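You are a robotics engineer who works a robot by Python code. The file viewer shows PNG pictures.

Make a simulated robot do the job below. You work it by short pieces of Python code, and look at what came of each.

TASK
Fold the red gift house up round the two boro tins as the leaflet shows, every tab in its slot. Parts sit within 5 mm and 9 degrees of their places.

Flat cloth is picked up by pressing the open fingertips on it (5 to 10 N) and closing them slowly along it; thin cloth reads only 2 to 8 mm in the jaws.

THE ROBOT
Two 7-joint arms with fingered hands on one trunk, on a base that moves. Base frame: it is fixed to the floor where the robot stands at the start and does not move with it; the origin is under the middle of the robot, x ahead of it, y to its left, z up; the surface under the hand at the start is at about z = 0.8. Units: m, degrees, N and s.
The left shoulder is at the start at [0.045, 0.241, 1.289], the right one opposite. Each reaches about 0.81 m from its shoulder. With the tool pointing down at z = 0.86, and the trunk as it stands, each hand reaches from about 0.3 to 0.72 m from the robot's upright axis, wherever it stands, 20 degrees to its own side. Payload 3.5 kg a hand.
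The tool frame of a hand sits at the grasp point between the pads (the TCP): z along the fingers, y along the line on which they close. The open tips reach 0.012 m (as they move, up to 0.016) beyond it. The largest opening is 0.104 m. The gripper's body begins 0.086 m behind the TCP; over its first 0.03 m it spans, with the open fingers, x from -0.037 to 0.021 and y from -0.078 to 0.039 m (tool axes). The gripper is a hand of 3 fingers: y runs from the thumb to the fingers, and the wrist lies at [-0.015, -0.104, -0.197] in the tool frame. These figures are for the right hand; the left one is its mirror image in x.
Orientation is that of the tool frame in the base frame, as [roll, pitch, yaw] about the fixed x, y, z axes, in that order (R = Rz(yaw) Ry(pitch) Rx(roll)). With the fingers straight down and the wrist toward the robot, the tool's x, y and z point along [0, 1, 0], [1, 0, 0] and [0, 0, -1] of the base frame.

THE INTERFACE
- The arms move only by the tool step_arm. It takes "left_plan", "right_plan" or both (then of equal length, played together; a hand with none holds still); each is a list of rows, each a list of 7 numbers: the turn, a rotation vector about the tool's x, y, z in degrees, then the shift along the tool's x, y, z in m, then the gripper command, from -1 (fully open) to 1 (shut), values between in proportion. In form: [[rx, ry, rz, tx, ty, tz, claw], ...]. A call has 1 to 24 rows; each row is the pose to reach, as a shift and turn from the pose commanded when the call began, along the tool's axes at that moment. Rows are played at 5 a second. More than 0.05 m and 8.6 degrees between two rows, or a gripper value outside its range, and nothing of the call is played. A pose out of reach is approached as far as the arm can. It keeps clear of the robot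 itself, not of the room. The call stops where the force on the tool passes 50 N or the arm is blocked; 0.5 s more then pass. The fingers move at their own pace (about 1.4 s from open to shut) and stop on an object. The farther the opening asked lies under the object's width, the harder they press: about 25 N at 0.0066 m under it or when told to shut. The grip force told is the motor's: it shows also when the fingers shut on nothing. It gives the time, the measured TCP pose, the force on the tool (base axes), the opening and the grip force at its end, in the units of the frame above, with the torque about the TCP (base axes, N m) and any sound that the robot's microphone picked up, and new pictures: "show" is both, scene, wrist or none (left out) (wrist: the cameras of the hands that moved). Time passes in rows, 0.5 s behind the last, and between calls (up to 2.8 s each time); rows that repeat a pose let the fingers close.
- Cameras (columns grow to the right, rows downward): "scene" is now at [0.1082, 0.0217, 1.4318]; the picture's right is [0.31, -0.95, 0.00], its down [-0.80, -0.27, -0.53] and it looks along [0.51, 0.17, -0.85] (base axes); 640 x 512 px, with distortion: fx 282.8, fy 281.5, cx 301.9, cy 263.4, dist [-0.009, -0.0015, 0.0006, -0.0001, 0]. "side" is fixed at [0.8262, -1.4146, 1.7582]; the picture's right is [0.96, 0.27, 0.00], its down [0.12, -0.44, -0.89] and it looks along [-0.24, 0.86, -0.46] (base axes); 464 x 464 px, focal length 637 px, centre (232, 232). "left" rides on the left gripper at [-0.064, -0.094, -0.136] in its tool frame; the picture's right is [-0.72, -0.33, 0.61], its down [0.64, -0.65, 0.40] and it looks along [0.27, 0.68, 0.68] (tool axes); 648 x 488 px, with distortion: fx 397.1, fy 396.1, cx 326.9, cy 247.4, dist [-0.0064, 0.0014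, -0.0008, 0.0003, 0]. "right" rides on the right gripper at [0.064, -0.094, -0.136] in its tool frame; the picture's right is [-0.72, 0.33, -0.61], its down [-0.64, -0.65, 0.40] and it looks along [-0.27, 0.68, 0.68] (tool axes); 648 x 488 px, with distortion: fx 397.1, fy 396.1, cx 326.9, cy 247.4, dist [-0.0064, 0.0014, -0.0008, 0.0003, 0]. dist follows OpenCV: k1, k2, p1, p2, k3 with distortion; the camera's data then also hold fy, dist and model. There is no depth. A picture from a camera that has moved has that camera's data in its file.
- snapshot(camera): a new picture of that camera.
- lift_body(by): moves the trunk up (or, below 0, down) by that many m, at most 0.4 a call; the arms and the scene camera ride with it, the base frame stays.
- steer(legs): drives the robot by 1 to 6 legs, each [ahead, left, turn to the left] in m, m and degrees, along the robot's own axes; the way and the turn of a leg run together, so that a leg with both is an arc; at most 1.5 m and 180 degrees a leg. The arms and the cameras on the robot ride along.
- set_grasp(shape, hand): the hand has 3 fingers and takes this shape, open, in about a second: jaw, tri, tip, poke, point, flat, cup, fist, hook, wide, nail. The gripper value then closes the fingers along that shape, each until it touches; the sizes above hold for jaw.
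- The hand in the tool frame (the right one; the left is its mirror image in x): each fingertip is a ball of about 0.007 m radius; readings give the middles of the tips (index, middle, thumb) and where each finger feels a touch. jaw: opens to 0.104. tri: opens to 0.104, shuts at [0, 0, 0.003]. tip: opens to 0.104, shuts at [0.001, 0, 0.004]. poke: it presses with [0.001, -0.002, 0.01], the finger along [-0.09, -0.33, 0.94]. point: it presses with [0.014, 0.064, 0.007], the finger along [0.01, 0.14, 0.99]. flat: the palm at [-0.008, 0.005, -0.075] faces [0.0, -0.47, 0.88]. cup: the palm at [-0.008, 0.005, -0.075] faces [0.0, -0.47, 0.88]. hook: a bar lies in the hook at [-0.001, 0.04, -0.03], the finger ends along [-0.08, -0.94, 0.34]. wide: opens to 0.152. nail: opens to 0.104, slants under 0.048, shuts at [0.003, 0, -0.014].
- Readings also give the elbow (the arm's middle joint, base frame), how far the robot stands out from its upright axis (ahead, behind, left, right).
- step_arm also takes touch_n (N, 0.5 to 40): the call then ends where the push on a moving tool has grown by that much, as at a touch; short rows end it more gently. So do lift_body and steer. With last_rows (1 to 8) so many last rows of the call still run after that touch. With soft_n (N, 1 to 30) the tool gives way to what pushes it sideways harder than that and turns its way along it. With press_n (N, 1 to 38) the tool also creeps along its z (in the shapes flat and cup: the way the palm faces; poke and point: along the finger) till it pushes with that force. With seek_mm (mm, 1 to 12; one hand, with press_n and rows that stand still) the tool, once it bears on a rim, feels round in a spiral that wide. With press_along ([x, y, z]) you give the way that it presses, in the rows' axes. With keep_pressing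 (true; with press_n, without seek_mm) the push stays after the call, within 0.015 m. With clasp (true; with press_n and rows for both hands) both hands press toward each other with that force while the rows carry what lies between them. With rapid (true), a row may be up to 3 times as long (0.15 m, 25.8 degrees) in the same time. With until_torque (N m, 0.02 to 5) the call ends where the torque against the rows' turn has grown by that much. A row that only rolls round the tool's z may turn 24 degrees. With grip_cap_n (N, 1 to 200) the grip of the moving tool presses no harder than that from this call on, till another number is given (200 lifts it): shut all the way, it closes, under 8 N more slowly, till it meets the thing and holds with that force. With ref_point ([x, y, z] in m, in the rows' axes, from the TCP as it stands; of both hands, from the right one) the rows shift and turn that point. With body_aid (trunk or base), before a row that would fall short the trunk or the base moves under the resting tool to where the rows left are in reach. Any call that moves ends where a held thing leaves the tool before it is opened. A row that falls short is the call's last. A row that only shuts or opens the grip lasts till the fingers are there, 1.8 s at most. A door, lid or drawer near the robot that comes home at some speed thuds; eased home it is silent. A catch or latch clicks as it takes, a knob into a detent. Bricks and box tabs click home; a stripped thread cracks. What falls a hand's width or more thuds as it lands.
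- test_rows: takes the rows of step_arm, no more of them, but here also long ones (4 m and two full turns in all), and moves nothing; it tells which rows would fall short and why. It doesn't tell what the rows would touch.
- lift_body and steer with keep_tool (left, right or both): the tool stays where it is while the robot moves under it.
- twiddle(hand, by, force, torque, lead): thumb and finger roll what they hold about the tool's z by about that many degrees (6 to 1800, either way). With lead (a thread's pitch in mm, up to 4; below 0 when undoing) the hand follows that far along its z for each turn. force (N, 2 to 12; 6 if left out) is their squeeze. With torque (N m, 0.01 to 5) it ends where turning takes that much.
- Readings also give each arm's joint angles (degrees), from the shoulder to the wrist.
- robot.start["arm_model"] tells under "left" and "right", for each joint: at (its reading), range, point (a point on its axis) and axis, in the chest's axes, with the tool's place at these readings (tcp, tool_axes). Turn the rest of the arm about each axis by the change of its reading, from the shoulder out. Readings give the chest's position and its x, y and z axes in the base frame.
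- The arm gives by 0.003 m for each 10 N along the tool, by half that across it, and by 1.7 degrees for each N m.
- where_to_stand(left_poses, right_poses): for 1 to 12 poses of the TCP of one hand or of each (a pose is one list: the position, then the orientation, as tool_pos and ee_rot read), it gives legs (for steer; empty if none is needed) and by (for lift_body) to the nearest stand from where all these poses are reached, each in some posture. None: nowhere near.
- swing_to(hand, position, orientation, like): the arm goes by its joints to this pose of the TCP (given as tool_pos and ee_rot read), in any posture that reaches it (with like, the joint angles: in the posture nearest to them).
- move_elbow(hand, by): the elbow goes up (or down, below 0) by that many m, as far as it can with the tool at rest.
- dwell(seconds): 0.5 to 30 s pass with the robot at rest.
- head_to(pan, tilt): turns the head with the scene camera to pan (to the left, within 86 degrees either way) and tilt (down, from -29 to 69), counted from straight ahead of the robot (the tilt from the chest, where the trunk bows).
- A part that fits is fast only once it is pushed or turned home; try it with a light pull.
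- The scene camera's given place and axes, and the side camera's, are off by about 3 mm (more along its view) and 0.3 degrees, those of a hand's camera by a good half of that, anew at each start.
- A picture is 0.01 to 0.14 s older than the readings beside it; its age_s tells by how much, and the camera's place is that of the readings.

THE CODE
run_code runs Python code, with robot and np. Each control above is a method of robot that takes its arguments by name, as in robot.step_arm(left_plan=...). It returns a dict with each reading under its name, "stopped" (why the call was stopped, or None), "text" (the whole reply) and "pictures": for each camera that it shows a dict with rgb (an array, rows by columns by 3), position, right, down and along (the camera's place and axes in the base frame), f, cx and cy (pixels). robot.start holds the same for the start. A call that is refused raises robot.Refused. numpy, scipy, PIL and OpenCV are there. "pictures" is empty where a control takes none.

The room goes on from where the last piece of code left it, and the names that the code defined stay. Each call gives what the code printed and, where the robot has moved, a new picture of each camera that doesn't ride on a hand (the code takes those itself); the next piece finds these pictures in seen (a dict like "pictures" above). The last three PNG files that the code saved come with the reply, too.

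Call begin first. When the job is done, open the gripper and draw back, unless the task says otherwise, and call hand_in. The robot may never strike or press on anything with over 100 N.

Request:
begin()

```text
The code runs in /workdir/runs/start0.
time: 0.0
left_tool_pos: [0.3842, 0.2419, 1.1011]
left_ee_rot: [-179.9, 0.0, 89.9]
left_contact_force: [0.0, 0.4, -0.3]
left_wrist_torque: [0.0, 0.0, 0.0]
left_gripper_width: 0.1039
left_grip_force: 0.1
left_shape: jaw
left_fingertips: [[-0.006, 0.0578, 0.0026], [0.0114, 0.0588, 0.0041], [0.0004, -0.0591, 0.0014]]
left_joint angles: [34.9, 42.5, -17.1, 143.8, 42.2, -114.5, 47.7]
left_elbow: [0.1852, 0.4399, 1.1057]
right_tool_pos: [0.4541, -0.1315, 1.0444]
right_ee_rot: [-179.9, 0.0, 89.9]
right_contact_force: [0.8, -0.2, -0.3]
right_wrist_torque: [-0.02, -0.05, 0.0]
right_gripper_width: 0.1036
right_grip_force: 0.1
right_shape: jaw
right_fingertips: [[0.006, 0.0579, 0.0026], [-0.011, 0.0593, 0.0048], [-0.0001, -0.0589, 0.0018]]
right_joint angles: [43.6, 25.4, -41.9, 124.4, 21.5, -107.6, 50.9]
right_elbow: [0.2396, -0.3553, 1.0838]
trunk travel left (down, up): [-0.385, 0.369]
robot x, y, heading: [0.0007, 0.0007, 0.0]
stands out: [0.53, 0.24, 0.51, 0.424]
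chest position: [0.0249, 0.0013, 1.2901]
chest axes: [[0.9976, 0.0, -0.0698], [0.0, 1.0, 0.0], [0.0698, 0.0, 0.9976]]
head pan, tilt: [18.3, 57.7]
at 0 s; pictures: scene, side
```

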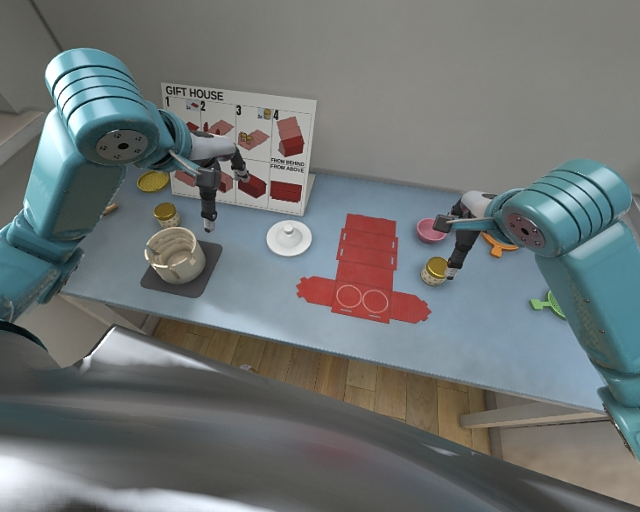

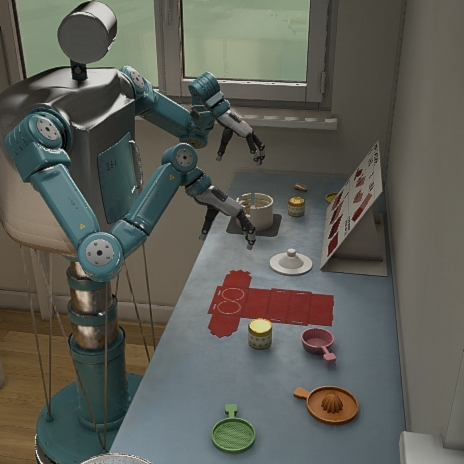

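```python
from PIL import Image
import cv2, json
print(robot.start.keys())
print(robot.start["arm_model"])
def save(p,name,scale=1,box=None):
    im=Image.fromarray(p['rgb'] if isinstance(p,dict) else p)
    if box: im=im.crop(box)
    if scale!=1: im=im.resize((int(im.width*scale),int(im.height*scale)),Image.LANCZOS)
    im.save(name)
def snap(c):
    r=robot.snapshot(camera=c)
    return r['pictures'][c]
L=snap('left');R=snap('right');S=snap('scene')
print({k:v for k,v in S.items() if k!='rgb'})
print({k:v for k,v in L.items() if k!='rgb'})
save(L,'l.png');save(R,'r.png');save(S,'s.png',3,(130,60,480,340))
```

```text
dict_keys(['stopped', 'text', 'time', 'left_tool_pos', 'left_ee_rot', 'left_contact_force', 'left_wrist_torque', 'left_gripper_width', 'left_grip_force', 'left_shape', 'left_fingertips', 'left_joint angles', 'left_elbow', 'right_tool_pos', 'right_ee_rot', 'right_contact_force', 'right_wrist_torque', 'right_gripper_width', 'right_grip_force', 'right_shape', 'right_fingertips', 'right_joint angles', 'right_elbow', 'trunk travel left (down, up)', 'robot x, y, heading', 'stands out', 'chest position', 'chest axes', 'head pan, tilt', 'pictures', 'arm_model'])
{'left': {'at': [34.86, 42.5, -17.11, 143.81, 42.18, -114.52, 47.74], 'range': [[-66.0, 170.0], [-23.0, 147.0], [-147.0, 147.0], [2.0, 144.0], [-164.0, 164.0], [-115.0, 115.0], [-172.0, 172.0]], 'point': [[0.02, 0.1735, 0.0], [0.02, 0.2405, 0.0], [0.0581, 0.3016, -0.0547], [0.1729, 0.438, -0.1715], [0.2178, 0.3845, -0.1092], [0.2538, 0.257, 0.0261], [0.2898, 0.257, -0.0154]], 'axis': [[0.0, -1.0, 0.0], [0.8205, 0.0, 0.5716], [-0.4215, -0.6755, 0.605], [0.1276, -0.7047, -0.6979], [-0.1899, 0.6733, -0.7145], [-0.5591, -0.6724, -0.485], [-0.6554, 0.0002, 0.7553]], 'slides': [False, False, False, False, False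, False, False], 'tcp': [0.3715, 0.2419, -0.1635], 'tool_axes': [[0.0002, 1.0, -0.0001], [0.9976, -0.0002, 0.0689], [0.0689, -0.0001, -0.9976]]}, 'right': {'at': [43.61, 25.37, -41.92, 124.41, 21.48, -107.61, 50.92], 'range': [[-66.0, 170.0], [-23.0, 147.0], [-147.0, 147.0], [2.0, 144.0], [-164.0, 164.0], [-115.0, 115.0], [-172.0, 172.0]], 'point': [[0.02, -0.1735, 0.0], [0.02, -0.2405, 0.0], [0.0764, -0.2793, -0.0592], [0.2291, -0.3524, -0.1885], [0.2786, -0.2868, -0.1436], [0.3269, -0.1467, -0.0258], [0.3629, -0.1467, -0.0674]], 'axis': [[0.0, -1.0, 0.0], [-0.724, 0.0, -0.6898], [0.6233, -0.4284, -0.6542], [0.2639, -0.6723, 0.6917], [0.255, 0.7402, 0.6222], [0.5862, -0.6301, 0.5093], [0.6558, -0.0001, -0.7549]], 'slides': [False, False, False, False, False, False, False], 'tcp': [0.4447, -0.1316, -0.2154], 'tool_axes': [[-0.0002, 1.0, -0.0003], [0.9976, 0.0003, 0.0694], [0.0694, -0.0003, -0.9976]]}}
{'position': array([0.1082, 0.0217, 1.4318]), 'right': array([ 0.3136, -0.9496,  0.    ]), 'down': array([-0.8028, -0.2651, -0.534 ]), 'along': array([ 0.5071,  0.1675, -0.8455]), 'f': 282.8, 'cx': 301.9, 'cy': 263.4, 'fy': 281.5, 'dist': array([-0.009 , -0.0015,  0.0006, -0.0001,  0.    ]), 'model': 'radial', 'age_s': 0.043}
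{'position': array([0.2907, 0.1776, 1.2363]), 'right': array([-0.3276, -0.7201, -0.6117]), 'down': array([-0.6539,  0.6401, -0.4034]), 'along': array([ 0.682 ,  0.2679, -0.6806]), 'f': 397.1, 'cx': 326.9, 'cy': 247.4, 'fy': 396.1, 'dist': array([-0.0064,  0.0014, -0.0008,  0.0003,  0.    ]), 'model': 'radial', 'age_s': 0.021}
at 0 s; pictures: l.png, r.png, s.png
```

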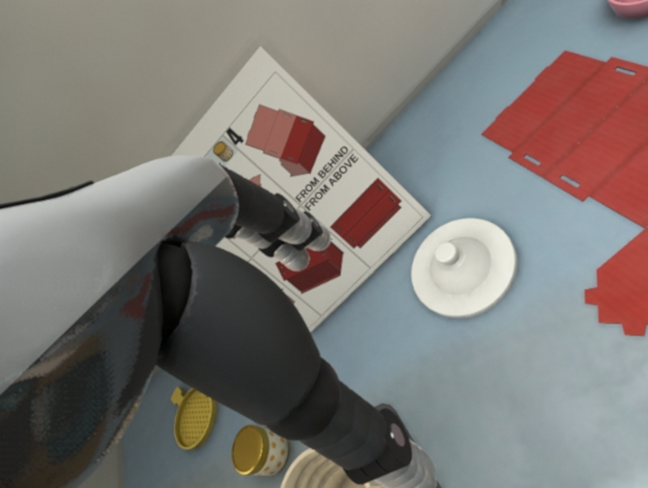

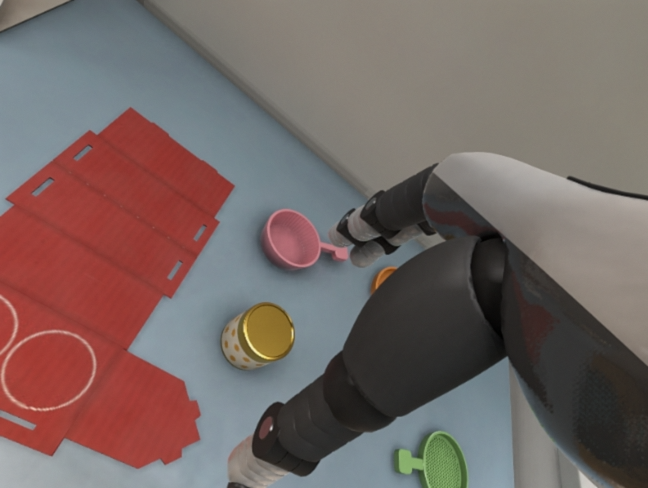

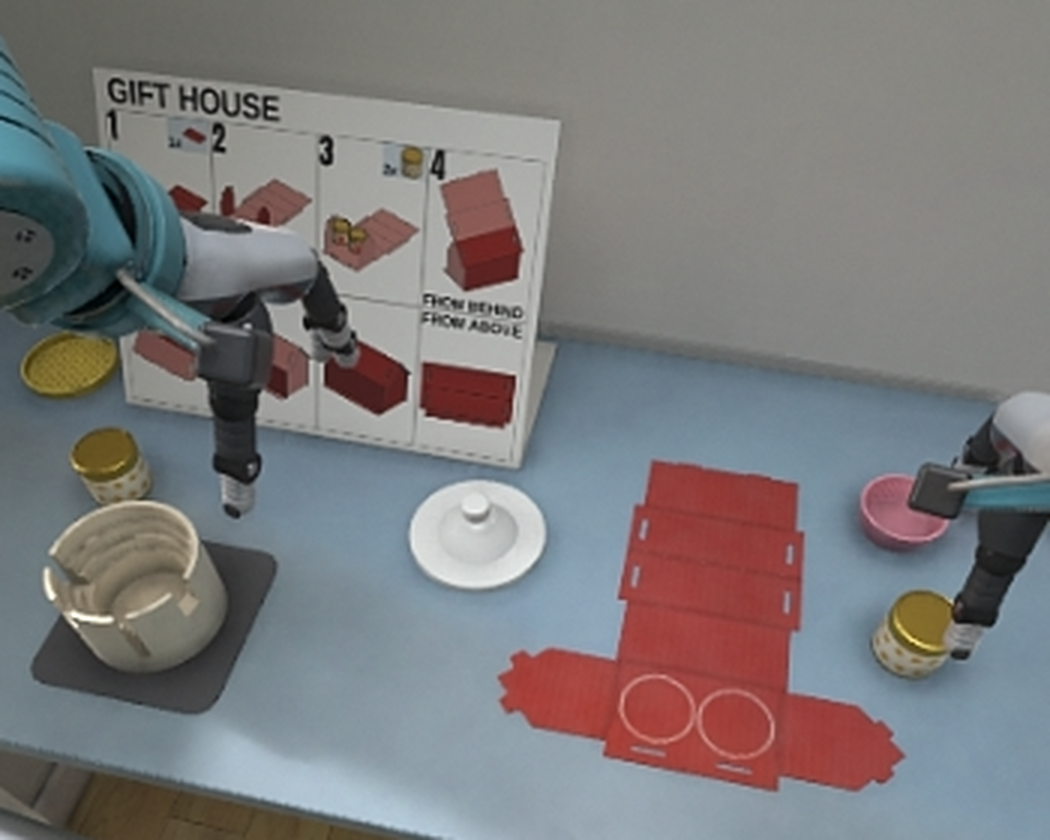

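```python
from scipy.spatial.transform import Rotation as Rot, Slerp
np.set_printoptions(precision=4,suppress=True,linewidth=150)
def K(p): return np.array([[p['f'],0,p['cx']],[0,p.get('fy',p['f']),p['cy']],[0,0,1.]])
def Dd(p): return np.array(p.get('dist',np.zeros(5)),float)
def Rc(p): return np.array([p['right'],p['down'],p['along']]).T
def ray(p,u,v):
    n=cv2.undistortPoints(np.array([[[u,v]]],float),K(p),Dd(p))[0,0]
    d=Rc(p)@np.array([n[0],n[1],1]); return np.array(p['position']),d/np.linalg.norm(d)
def onz(p,u,v,z):
    o,d=ray(p,u,v); return o+d*(z-o[2])/d[2]
def proj(p,X):
    X=np.atleast_2d(np.array(X,float)); c=(X-np.array(p['position']))@Rc(p)
    return cv2.projectPoints(c,np.zeros(3),np.zeros(3),K(p),Dd(p))[0][:,0]
def tri(obs):
    A=np.zeros((3,3));b=np.zeros(3);rs=[]
    for p,u,v in obs:
        o,d=ray(p,u,v);M=np.eye(3)-np.outer(d,d);A+=M;b+=M@o;rs.append((o,M))
    X=np.linalg.solve(A,b); return X,[float(np.linalg.norm(M@(X-o))) for o,M in rs]
def ortho(p,x0,x1,y0,y1,z,res=0.0005):
    xs=np.arange(x1,x0,-res);ys=np.arange(y1,y0,-res)
    Y,X=np.meshgrid(ys,xs);P=np.stack([X,Y,np.full_like(X,z)],-1).reshape(-1,3)
    uv=proj(p,P).reshape(X.shape+(2,)).astype(np.float32)
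    return cv2.remap(p['rgb'],uv[...,0],uv[...,1],cv2.INTER_CUBIC)
ST={'last':robot.start}
S0=S;L0=L;R0=R;SD0=robot.start['pictures']['side']
print(tri([(L0,566,51),(R0,234,186),(S0,130+797/3,60+484/3)]))
print(tri([(L0,483,134),(R0,131,108),(S0,130+653/3,60+461/3)]))
print(tri([(L0,430,216),(S0,130+521/3,60+468/3)]))
print(tri([(L0,261,46),(S0,130+560/3,60+121/3)]))
print(tri([(R0,268,331),(S0,130+922/3,60+620/3),(SD0,260,326)]))
print(tri([(L0,250,450),(S0,130+104/3,60+452/3),(SD0,297,200)]))
print(onz(S0,130+126/3,60+404/3,0.8))
```

```text
(array([ 0.7054, -0.0685,  0.8058]), [0.003442371748366288, 0.0030581047531346383, 0.0019900069702568066])
(array([0.6929, 0.0711, 0.8039]), [0.003639413014628923, 0.0033322735088745933, 0.0012504878179815644])
(array([0.6422, 0.1935, 0.8022]), [0.0022060465072092435, 0.0022060465072092435])
(array([0.7874, 0.2073, 1.0638]), [0.0014539623779521447, 0.0014539623779523743])
(array([ 0.5534, -0.1814,  0.8481]), [0.003785350083863858, 0.003224595540907822, 0.0012372700545793902])
(array([0.5056, 0.5573, 0.8461]), [0.006489475380884749, 0.0012425655230326185, 0.007082375424842857])
[0.6027 0.6139 0.8   ]
at 0 s; pictures: none, as the robot has not moved
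```

```python
def E2R(e): return Rot.from_euler('xyz',e,degrees=True).as_matrix()
def R2E(R): return Rot.from_matrix(R).as_euler('xyz',degrees=True)
def Rz(a): return Rot.from_euler('z',a,degrees=True).as_matrix()
def Ry(a): return Rot.from_euler('y',a,degrees=True).as_matrix()
def Rx(a): return Rot.from_euler('x',a,degrees=True).as_matrix()
RD=np.array([[0,1,0],[1,0,0],[0,0,-1.]]).T
GR={'left':-1.,'right':-1.}
def pose(h):
    r=ST['last']; return np.array(r[h+'_tool_pos'],float),E2R(r[h+'_ee_rot'])
def upd(r):
    d=dict(ST['last']); d.update(r); ST['last']=d; return r
def rep(r,hs=('left','right')):
    if isinstance(hs,str): hs=(hs,)
    print('t',r.get('time'),'stopped:',r.get('stopped'))
    for h in hs:
        if h+'_tool_pos' in r: print(' ',h,r[h+'_tool_pos'],r[h+'_ee_rot'],'F',r[h+'_contact_force'],'w',r[h+'_gripper_width'],'gf',r[h+'_grip_force'])
    for l in r['text'].split('\n'):
        k=l.split(':')[0]
        if not any(s in k for s in ['time','tool_pos','ee_rot','contact_force','wrist_torque','gripper_width','grip_force','_shape','fingertips','joint angles','_elbow','trunk travel','robot x','stands out','chest','head pan']) and l.strip(): print('   >',l)
def interp(p0,R0,g0,wps,step,astep):
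    out=[]
    for wp in wps:
        p1=np.array(wp[0],float) if wp[0] is not None else p0; R1=wp[1] if len(wp)>1 and wp[1] is not None else R0; g1=wp[2] if len(wp)>2 and wp[2] is not None else g0
        rv=Rot.from_matrix(R0.T@R1).as_rotvec()
        n=max(1,int(np.ceil(np.linalg.norm(p1-p0)/step-1e-6)),int(np.ceil(np.degrees(np.linalg.norm(rv))/astep-1e-6)))
        for i in range(1,n+1):
            out.append((p0+(p1-p0)*i/n,R0@Rot.from_rotvec(rv*i/n).as_matrix(),g1))
        p0,R0,g0=p1,R1,g1
    return out
def rows(p0,R0,seq):
    return [list(map(float,np.r_[Rot.from_matrix(R0.T@R).as_rotvec(degrees=True),R0.T@(p-p0),g])) for p,R,g in seq]
def go(h,wps,step=0.035,astep=7,quiet=False,**kw):
    p0,R0=pose(h); seq=interp(p0,R0,GR[h],wps,step,astep)
    while seq:
        ch,seq=seq[:24],seq[24:]
        r=upd(robot.step_arm(**{h+'_plan':rows(p0,R0,ch)},**kw)); GR[h]=ch[-1][2]
        p0,R0=ch[-1][0],ch[-1][1]
        if r['stopped']: break
    if not quiet or r['stopped']: rep(r,h)
    return r
def test(h,wps):
    p0,R0=pose(h); seq=interp(p0,R0,GR[h],wps,10,1000)
    r=robot.test_rows(**{h+'_plan':rows(p0,R0,seq)}); print(r['text']); return r
test('left',[((0.45,0.48,1.04),RD)])
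test('left',[((0.45,0.48,1.04),Rz(15)@Ry(-20)@RD)])
```

```text
every row is in reach
left fingertips at the last pose, as now bent (base frame): [[0.508, 0.474, 1.037], [0.509, 0.491, 1.036], [0.391, 0.48, 1.038]]
every row is in reach
left fingertips at the last pose, as now bent (base frame): [[0.505, 0.489, 1.057], [0.502, 0.505, 1.057], [0.397, 0.466, 1.018]]
at 0 s; pictures: scene, side
```

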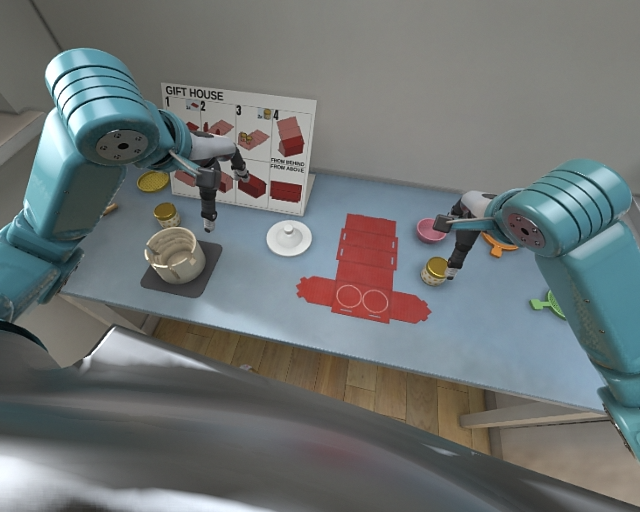

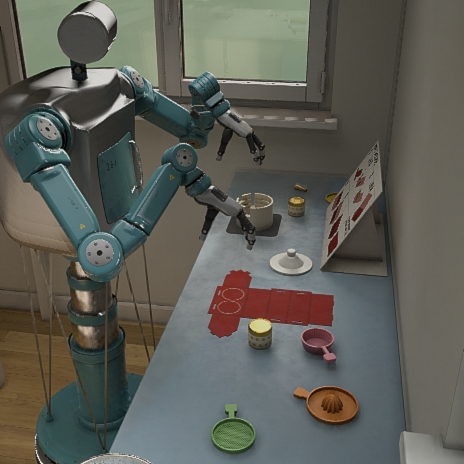

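```python
r=go('left',[((0.52,0.50,1.02),Rz(20)@RD)])
L=snap('left');save(L,'l.png',1.6)
```

```text
t 2.4 stopped: None
  left [0.5186, 0.5021, 1.0207] [-179.9, 0.1, 110.1] F [0.3, -0.2, 0.5] w 0.1039 gf 0.0
   > left joints allow a turn about the tool's z of: [80.0, -80.0]
at 2 s; pictures: scene, side, l.png
```

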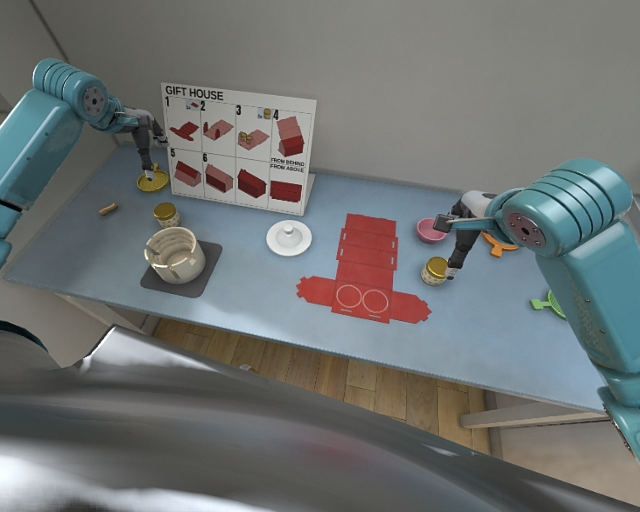

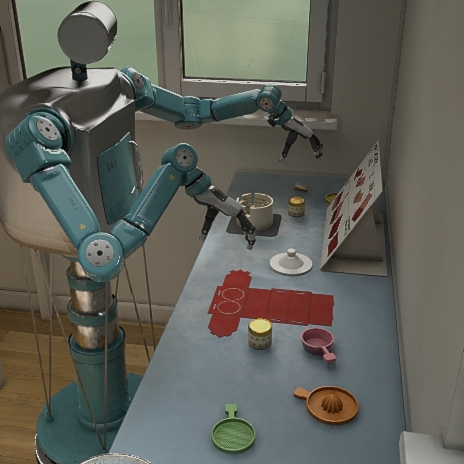

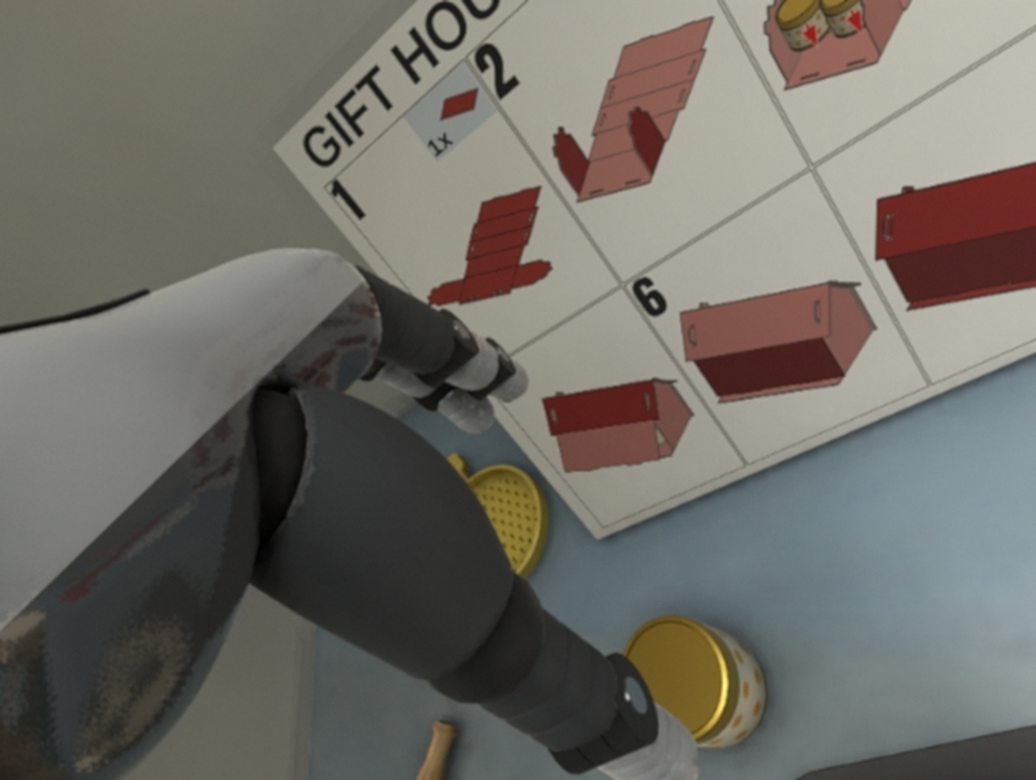

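```python
La=L
def planeview(p,o,ex,ey,w,h,res):
    us=np.arange(0,w,res);vs=np.arange(0,h,res);U,V=np.meshgrid(us,vs)
    P=o+U[...,None]*ex+V[...,None]*ey
    uv=proj(p,P.reshape(-1,3)).reshape(U.shape+(2,)).astype(np.float32)
    return cv2.remap(p['rgb'],uv[...,0],uv[...,1],cv2.INTER_CUBIC)
r=go('left',[((0.54,0.44,1.01),Rz(5)@Ry(-12)@RD)])
Lb=snap('left')
r=go('left',[((0.56,0.36,0.99),Rz(5)@Ry(-12)@RD)])
Lc=snap('left')
S=snap('scene')
BR=np.array([0.6422,0.1935,0.8022]);TR=np.array([0.7874,0.2073,1.0638]);BL=np.array([0.6027,0.6139,0.8])
ex=(BR-BL)/np.linalg.norm(BR-BL);ey=(BR-TR)/np.linalg.norm(BR-TR);TL=BL+TR-BR
save(planeview(Lb,TL-0.01*ex,ex,ey,0.45,0.32,0.0004),'a.png')
save(planeview(Lc,TL-0.01*ex,ex,ey,0.45,0.32,0.0004),'b.png')
save(planeview(La,TL-0.01*ex,ex,ey,0.45,0.32,0.0004),'c.png')
```

```text
t 3.4 stopped: None
  left [0.5397, 0.4383, 1.0115] [167.5, -0.1, 95.0] F [0.9, 0.8, 0.1] w 0.1039 gf 0.1
   > left joints allow a turn about the tool's z of: [110.0, -170.0]
t 4.5 stopped: None
  left [0.5618, 0.3591, 0.9873] [168.2, 0.2, 95.1] F [-0.4, -0.3, 1.0] w 0.1039 gf 0.1
   > left joints allow a turn about the tool's z of: [120.0, -150.0]
at 5 s; pictures: scene, side, a.png, b.png, c.png
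```

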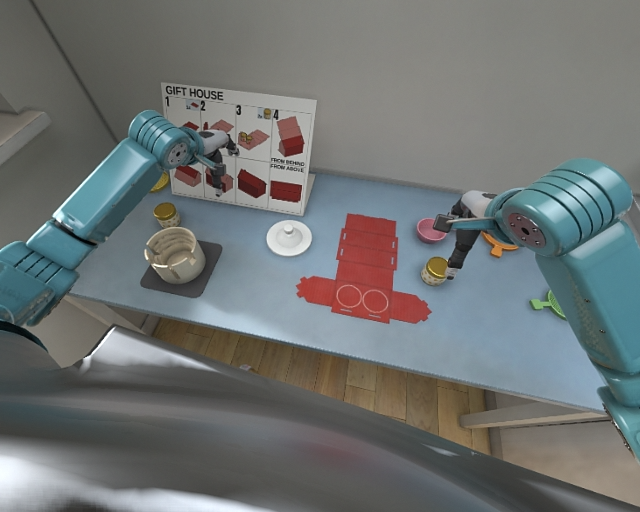

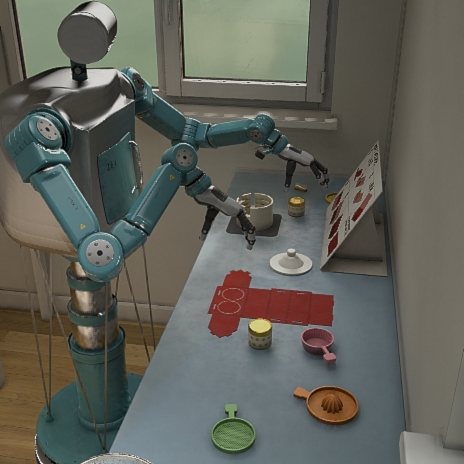

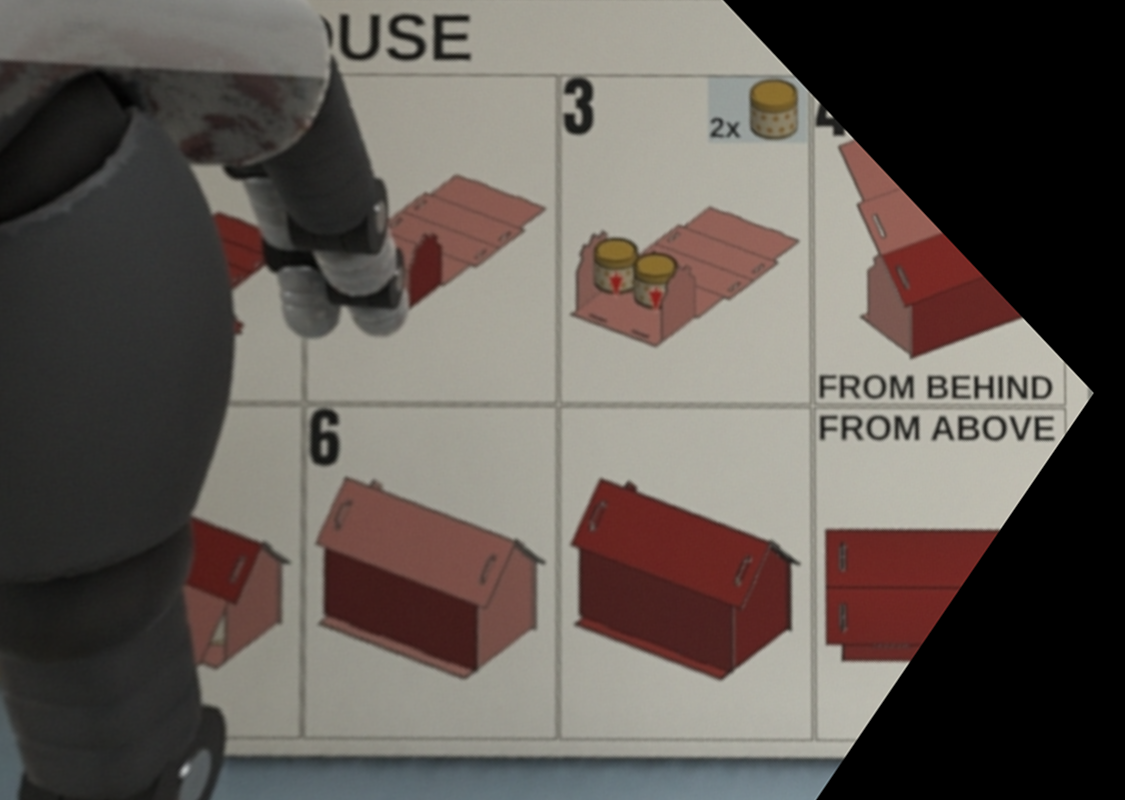

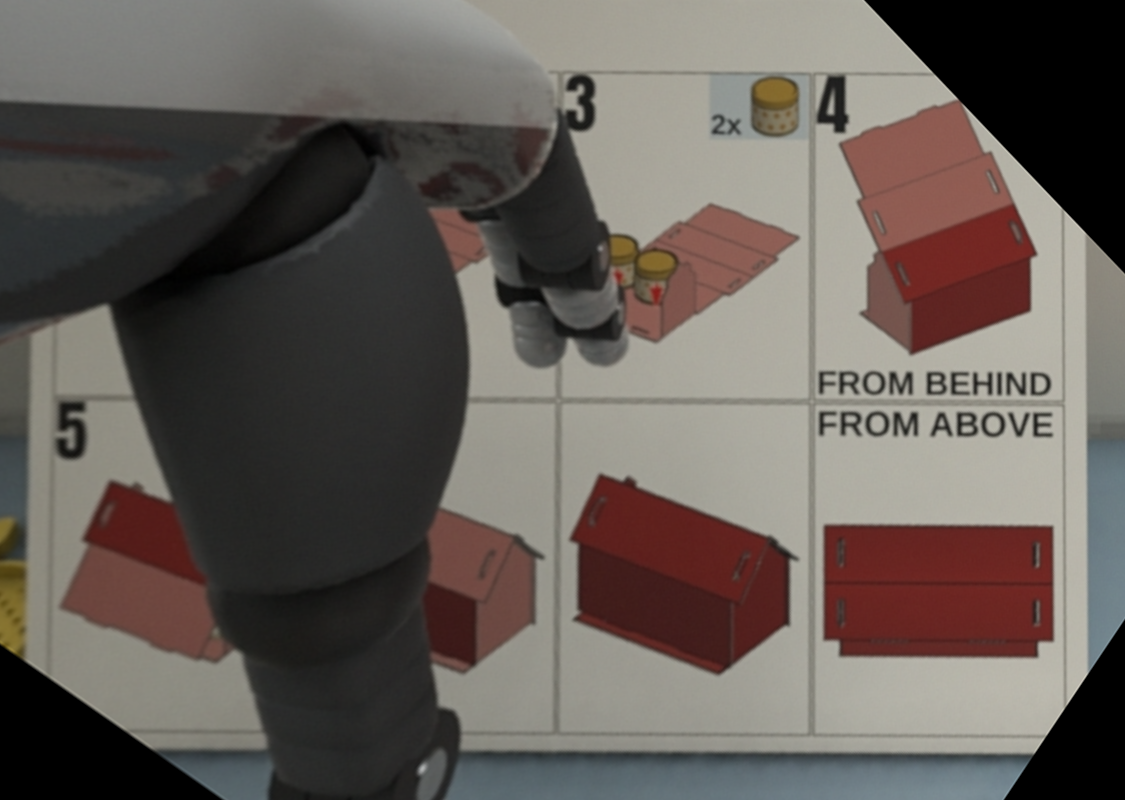

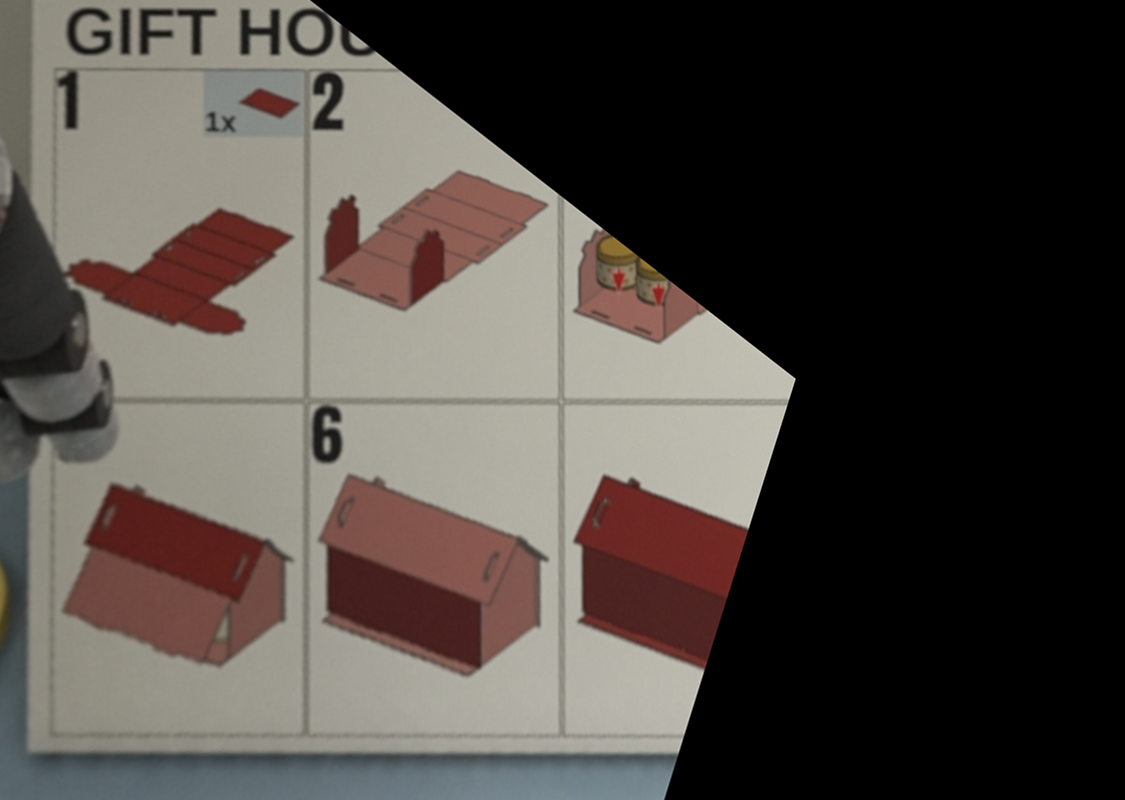

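```python
r=go('left',[((0.48,0.30,1.03),RD),((0.50,0.15,0.98),RD)])
L1=snap('left');R1=snap('right');S1=snap('scene')
save(L1,'l.png',1.6)
save(ortho(L1,0.35,0.75,-0.25,0.2,0.802,0.0004),'a.png')
save(ortho(R1,0.35,0.75,-0.25,0.2,0.802,0.0004),'b.png')
```

```text
t 6.8 stopped: None
  left [0.4989, 0.1499, 0.9798] [-179.8, -0.5, 90.0] F [-0.4, 0.2, -0.2] w 0.1039 gf 0.1
   > left joints allow a turn about the tool's z of: [200.0, -40.0]
at 7 s; pictures: scene, side, l.png, a.png, b.png
```

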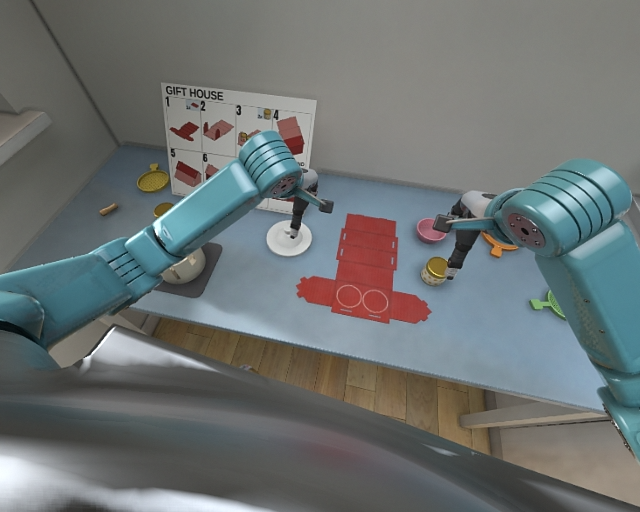

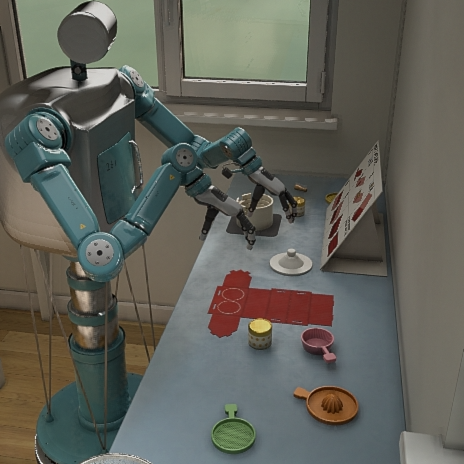

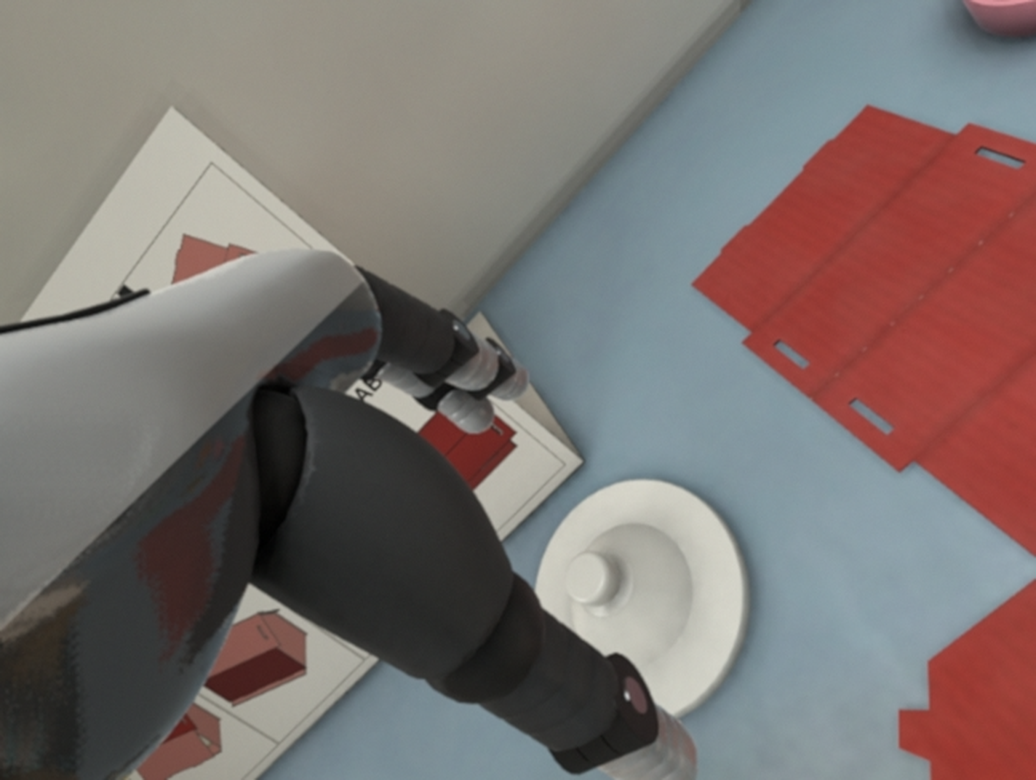

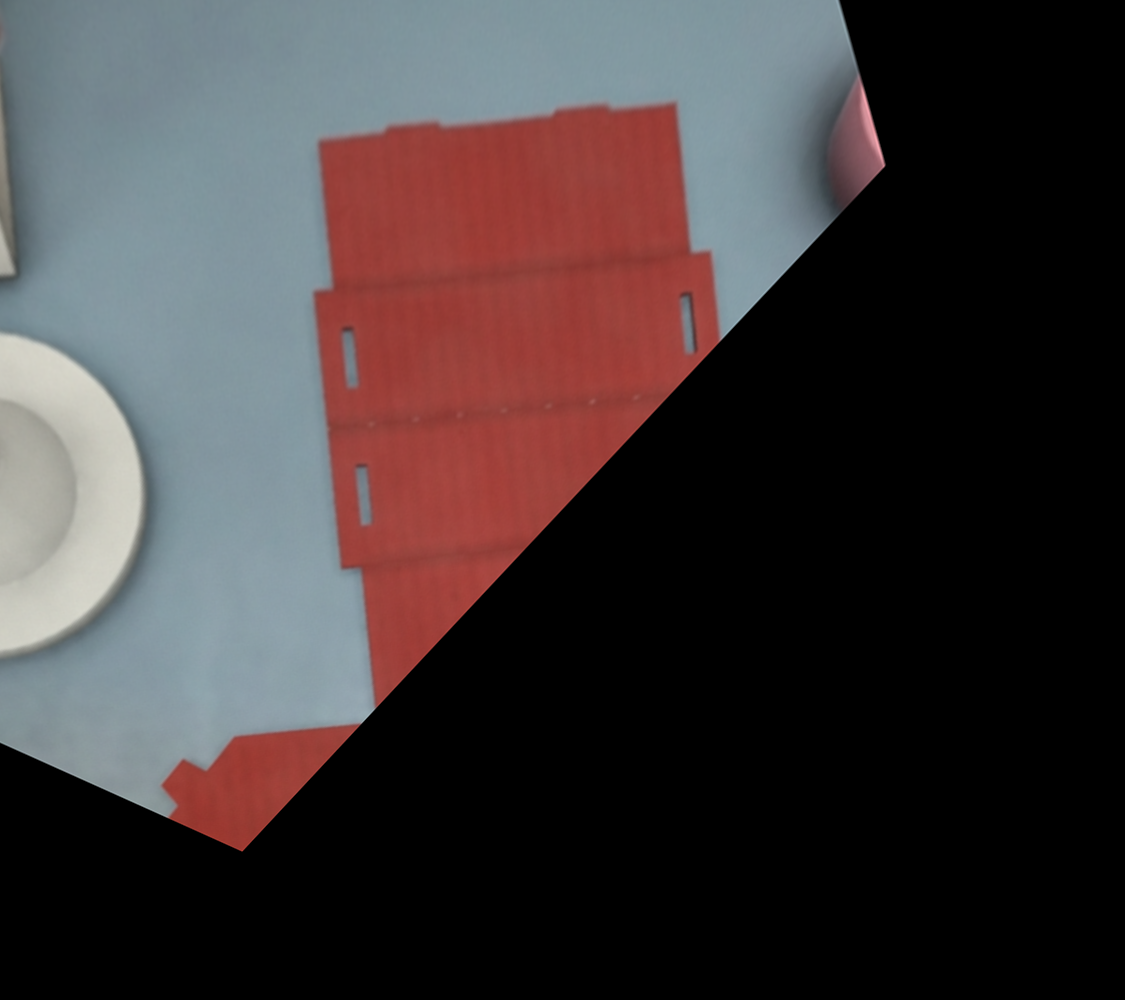

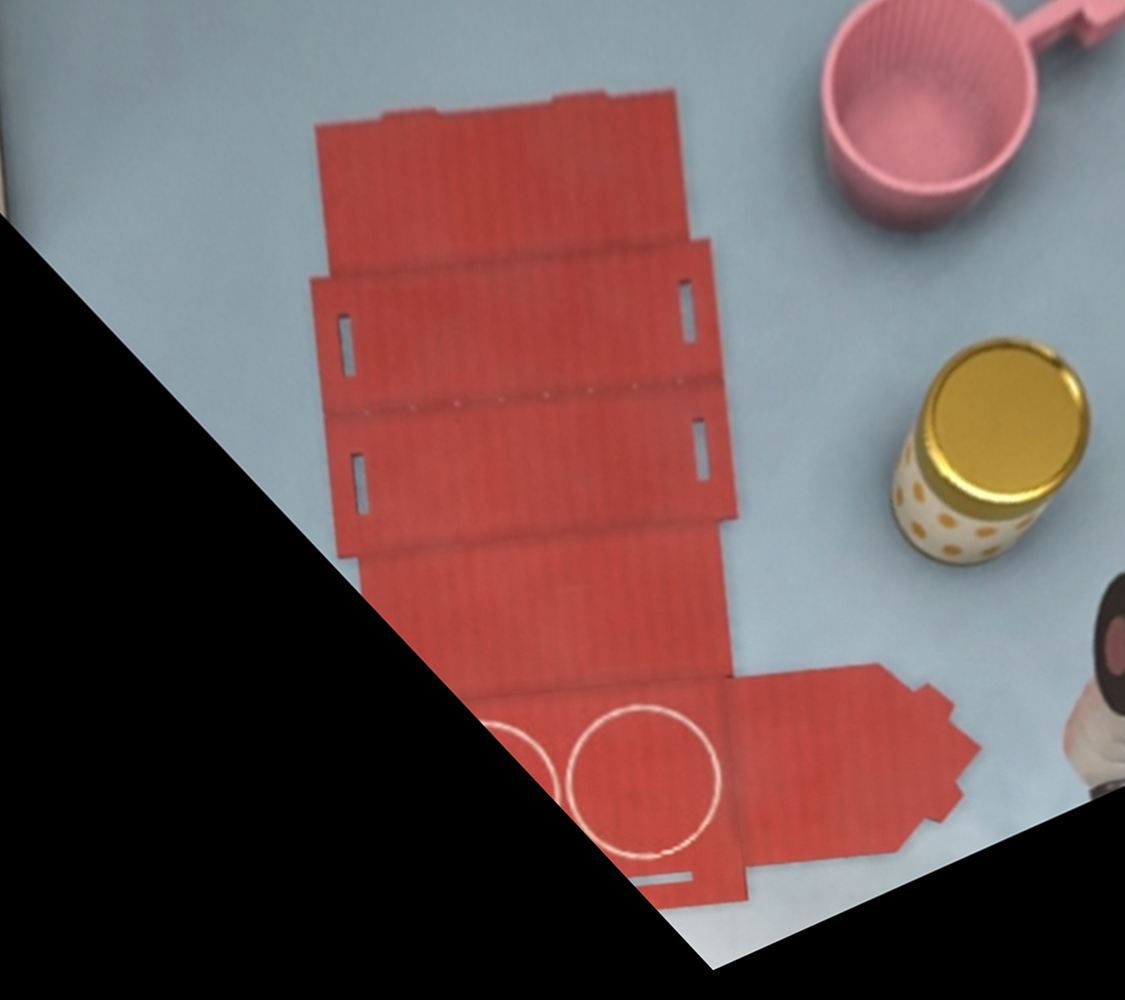

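```python
def cam(h):
    r=upd(robot.snapshot(camera=h)); p=r['pictures'][h]
    if h in('left','right'):
        p['tp'],p['tR']=pose(h); p['hand']=h
    return p
VL=[];VR=[]
r=go('left',[((0.44,0.13,0.99),Rz(-25)@Ry(15)@RD)]);VL.append(cam('left'))
r=go('right',[((0.44,-0.17,0.99),Rz(25)@Ry(15)@RD)]);VR.append(cam('right'))
save(VL[0],'l.png',1.6);save(VR[0],'r.png',1.6)
print(r['text'])
```

```text
t 8.2 stopped: None
  left [0.4397, 0.1286, 0.9908] [-165.1, 0.1, 64.7] F [-0.1, 0.8, -0.1] w 0.1039 gf 0.0
   > left joints allow a turn about the tool's z of: [140.0, -160.0]
t 9.6 stopped: None
  right [0.4387, -0.1703, 0.9908] [-165.3, -0.1, 115.0] F [-1.3, -0.6, 0.3] w 0.1036 gf 0.1
   > right joints allow a turn about the tool's z of: [150.0, -180.0]
time: 9.6
left_tool_pos: [0.4397, 0.1287, 0.9908]
left_ee_rot: [-165.1, 0.2, 64.9]
left_contact_force: [-0.3, -0.1, 1.2]
left_wrist_torque: [-0.02, 0.02, -0.03]
left_gripper_width: 0.1039
left_grip_force: 0.1
left_shape: jaw
left_fingertips: [[-0.006, 0.0578, 0.0026], [0.0114, 0.0588, 0.0041], [0.0004, -0.0591, 0.0014]]
left_joint angles: [42.0, 25.2, -39.2, 111.8, 38.7, -100.8, 24.5]
left_elbow: [0.2353, 0.3536, 1.0823]
right_tool_pos: [0.4387, -0.1703, 0.9908]
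right_ee_rot: [-165.3, -0.1, 115.0]
right_contact_force: [-1.3, -0.6, 0.3]
right_wrist_torque: [-0.01, 0.0, 0.0]
right_gripper_width: 0.1036
right_grip_force: 0.1
right_shape: jaw
right_fingertips: [[0.006, 0.0579, 0.0026], [-0.011, 0.0593, 0.0048], [-0.0001, -0.0589, 0.0018]]
right_joint angles: [41.8, 33.4, -38.5, 113.7, 44.6, -97.0, 23.7]
right_elbow: [0.2236, -0.3913, 1.0966]
right joints allow a turn about the tool's z of: [150.0, -180.0]
trunk travel left (down, up): [-0.385, 0.369]
robot x, y, heading: [0.0007, 0.0007, 0.0]
stands out: [0.525, 0.24, 0.424, 0.466]
chest position: [0.0261, -0.0013, 1.2898]
chest axes: [[0.9976, 0.0, -0.0699], [0.0, 1.0, 0.0001], [0.0699, -0.0001, 0.9976]]
head pan, tilt: [18.3, 57.7]
at 10 s; pictures: scene, side, l.png, r.png
```

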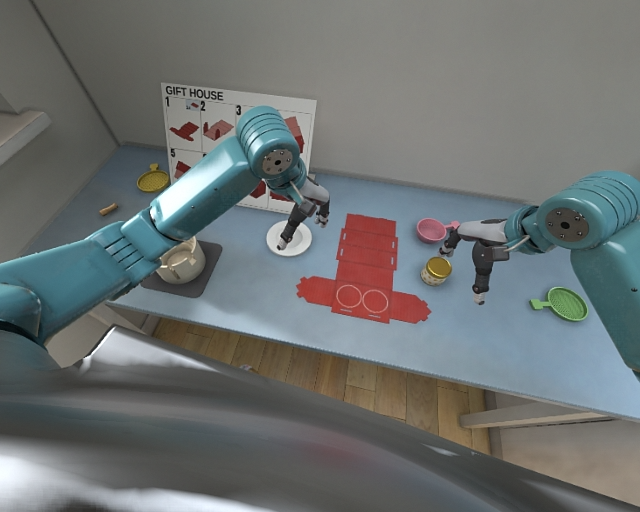

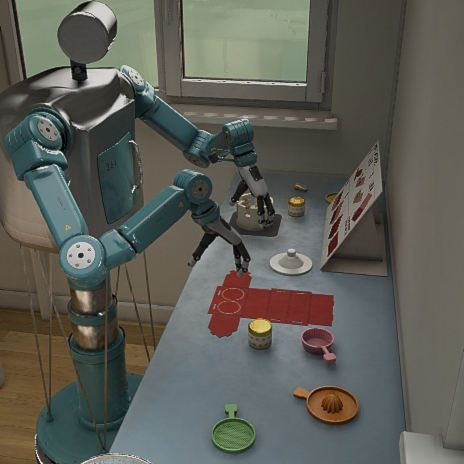

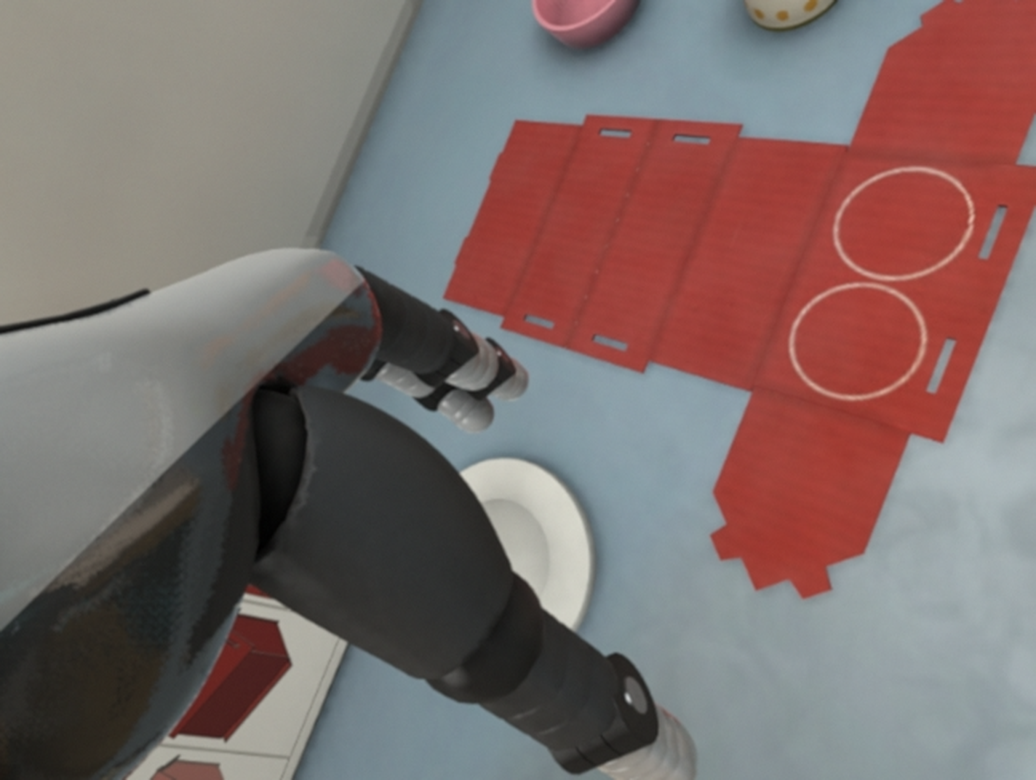

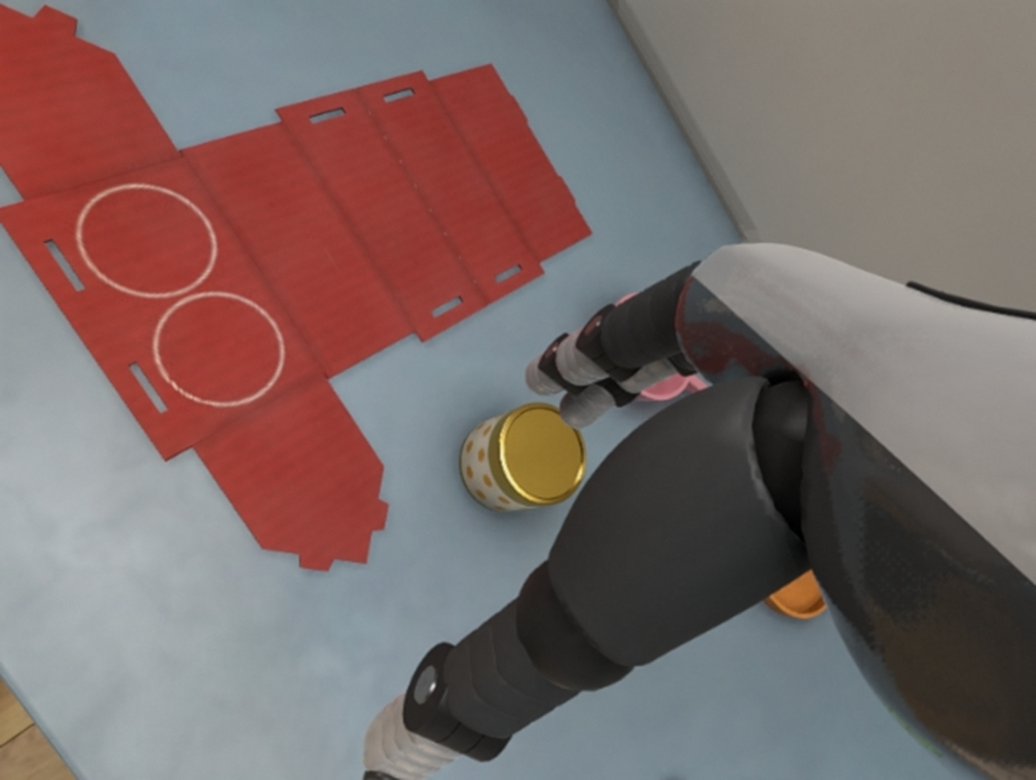

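```python
r=go('left',[((0.42,0.11,0.95),Rz(-50)@Ry(10)@RD)],quiet=True);VL.append(cam('left'))
r=go('left',[((0.52,0.12,0.97),Rz(-15)@Ry(25)@RD)],quiet=True);VL.append(cam('left'))
r=go('left',[((0.36,0.10,0.96),Rz(-5)@Ry(5)@RD)],quiet=True);VL.append(cam('left'))
r=go('left',[((0.42,0.2,1.0),Rz(-15)@RD)],quiet=True);VL.append(cam('left'))
r=go('right',[((0.43,-0.12,0.95),Rz(60)@Ry(10)@RD)],quiet=True);VR.append(cam('right'))
r=go('right',[((0.52,-0.13,0.97),Rz(20)@Ry(25)@RD)],quiet=True);VR.append(cam('right'))
r=go('right',[((0.37,-0.09,0.96),Rz(10)@Ry(5)@RD)],quiet=True);VR.append(cam('right'))
r=go('right',[((0.42,-0.2,1.0),Rz(15)@RD)],quiet=True);VR.append(cam('right'))
def mosaic(ims,n=2):
    ims=[i['rgb'] if isinstance(i,dict) else i for i in ims]
    H=max(i.shape[0] for i in ims);W=max(i.shape[1] for i in ims)
    M=np.zeros((H*((len(ims)+n-1)//n),W*n,3),np.uint8)
    for k,i in enumerate(ims): M[k//n*H:k//n*H+i.shape[0],k%n*W:k%n*W+i.shape[1]]=i
    return M
save(mosaic(VL[1:]),'l.png');save(mosaic(VR[1:]),'r.png')
```

```text
at 22 s; pictures: scene, side, l.png, r.png
```

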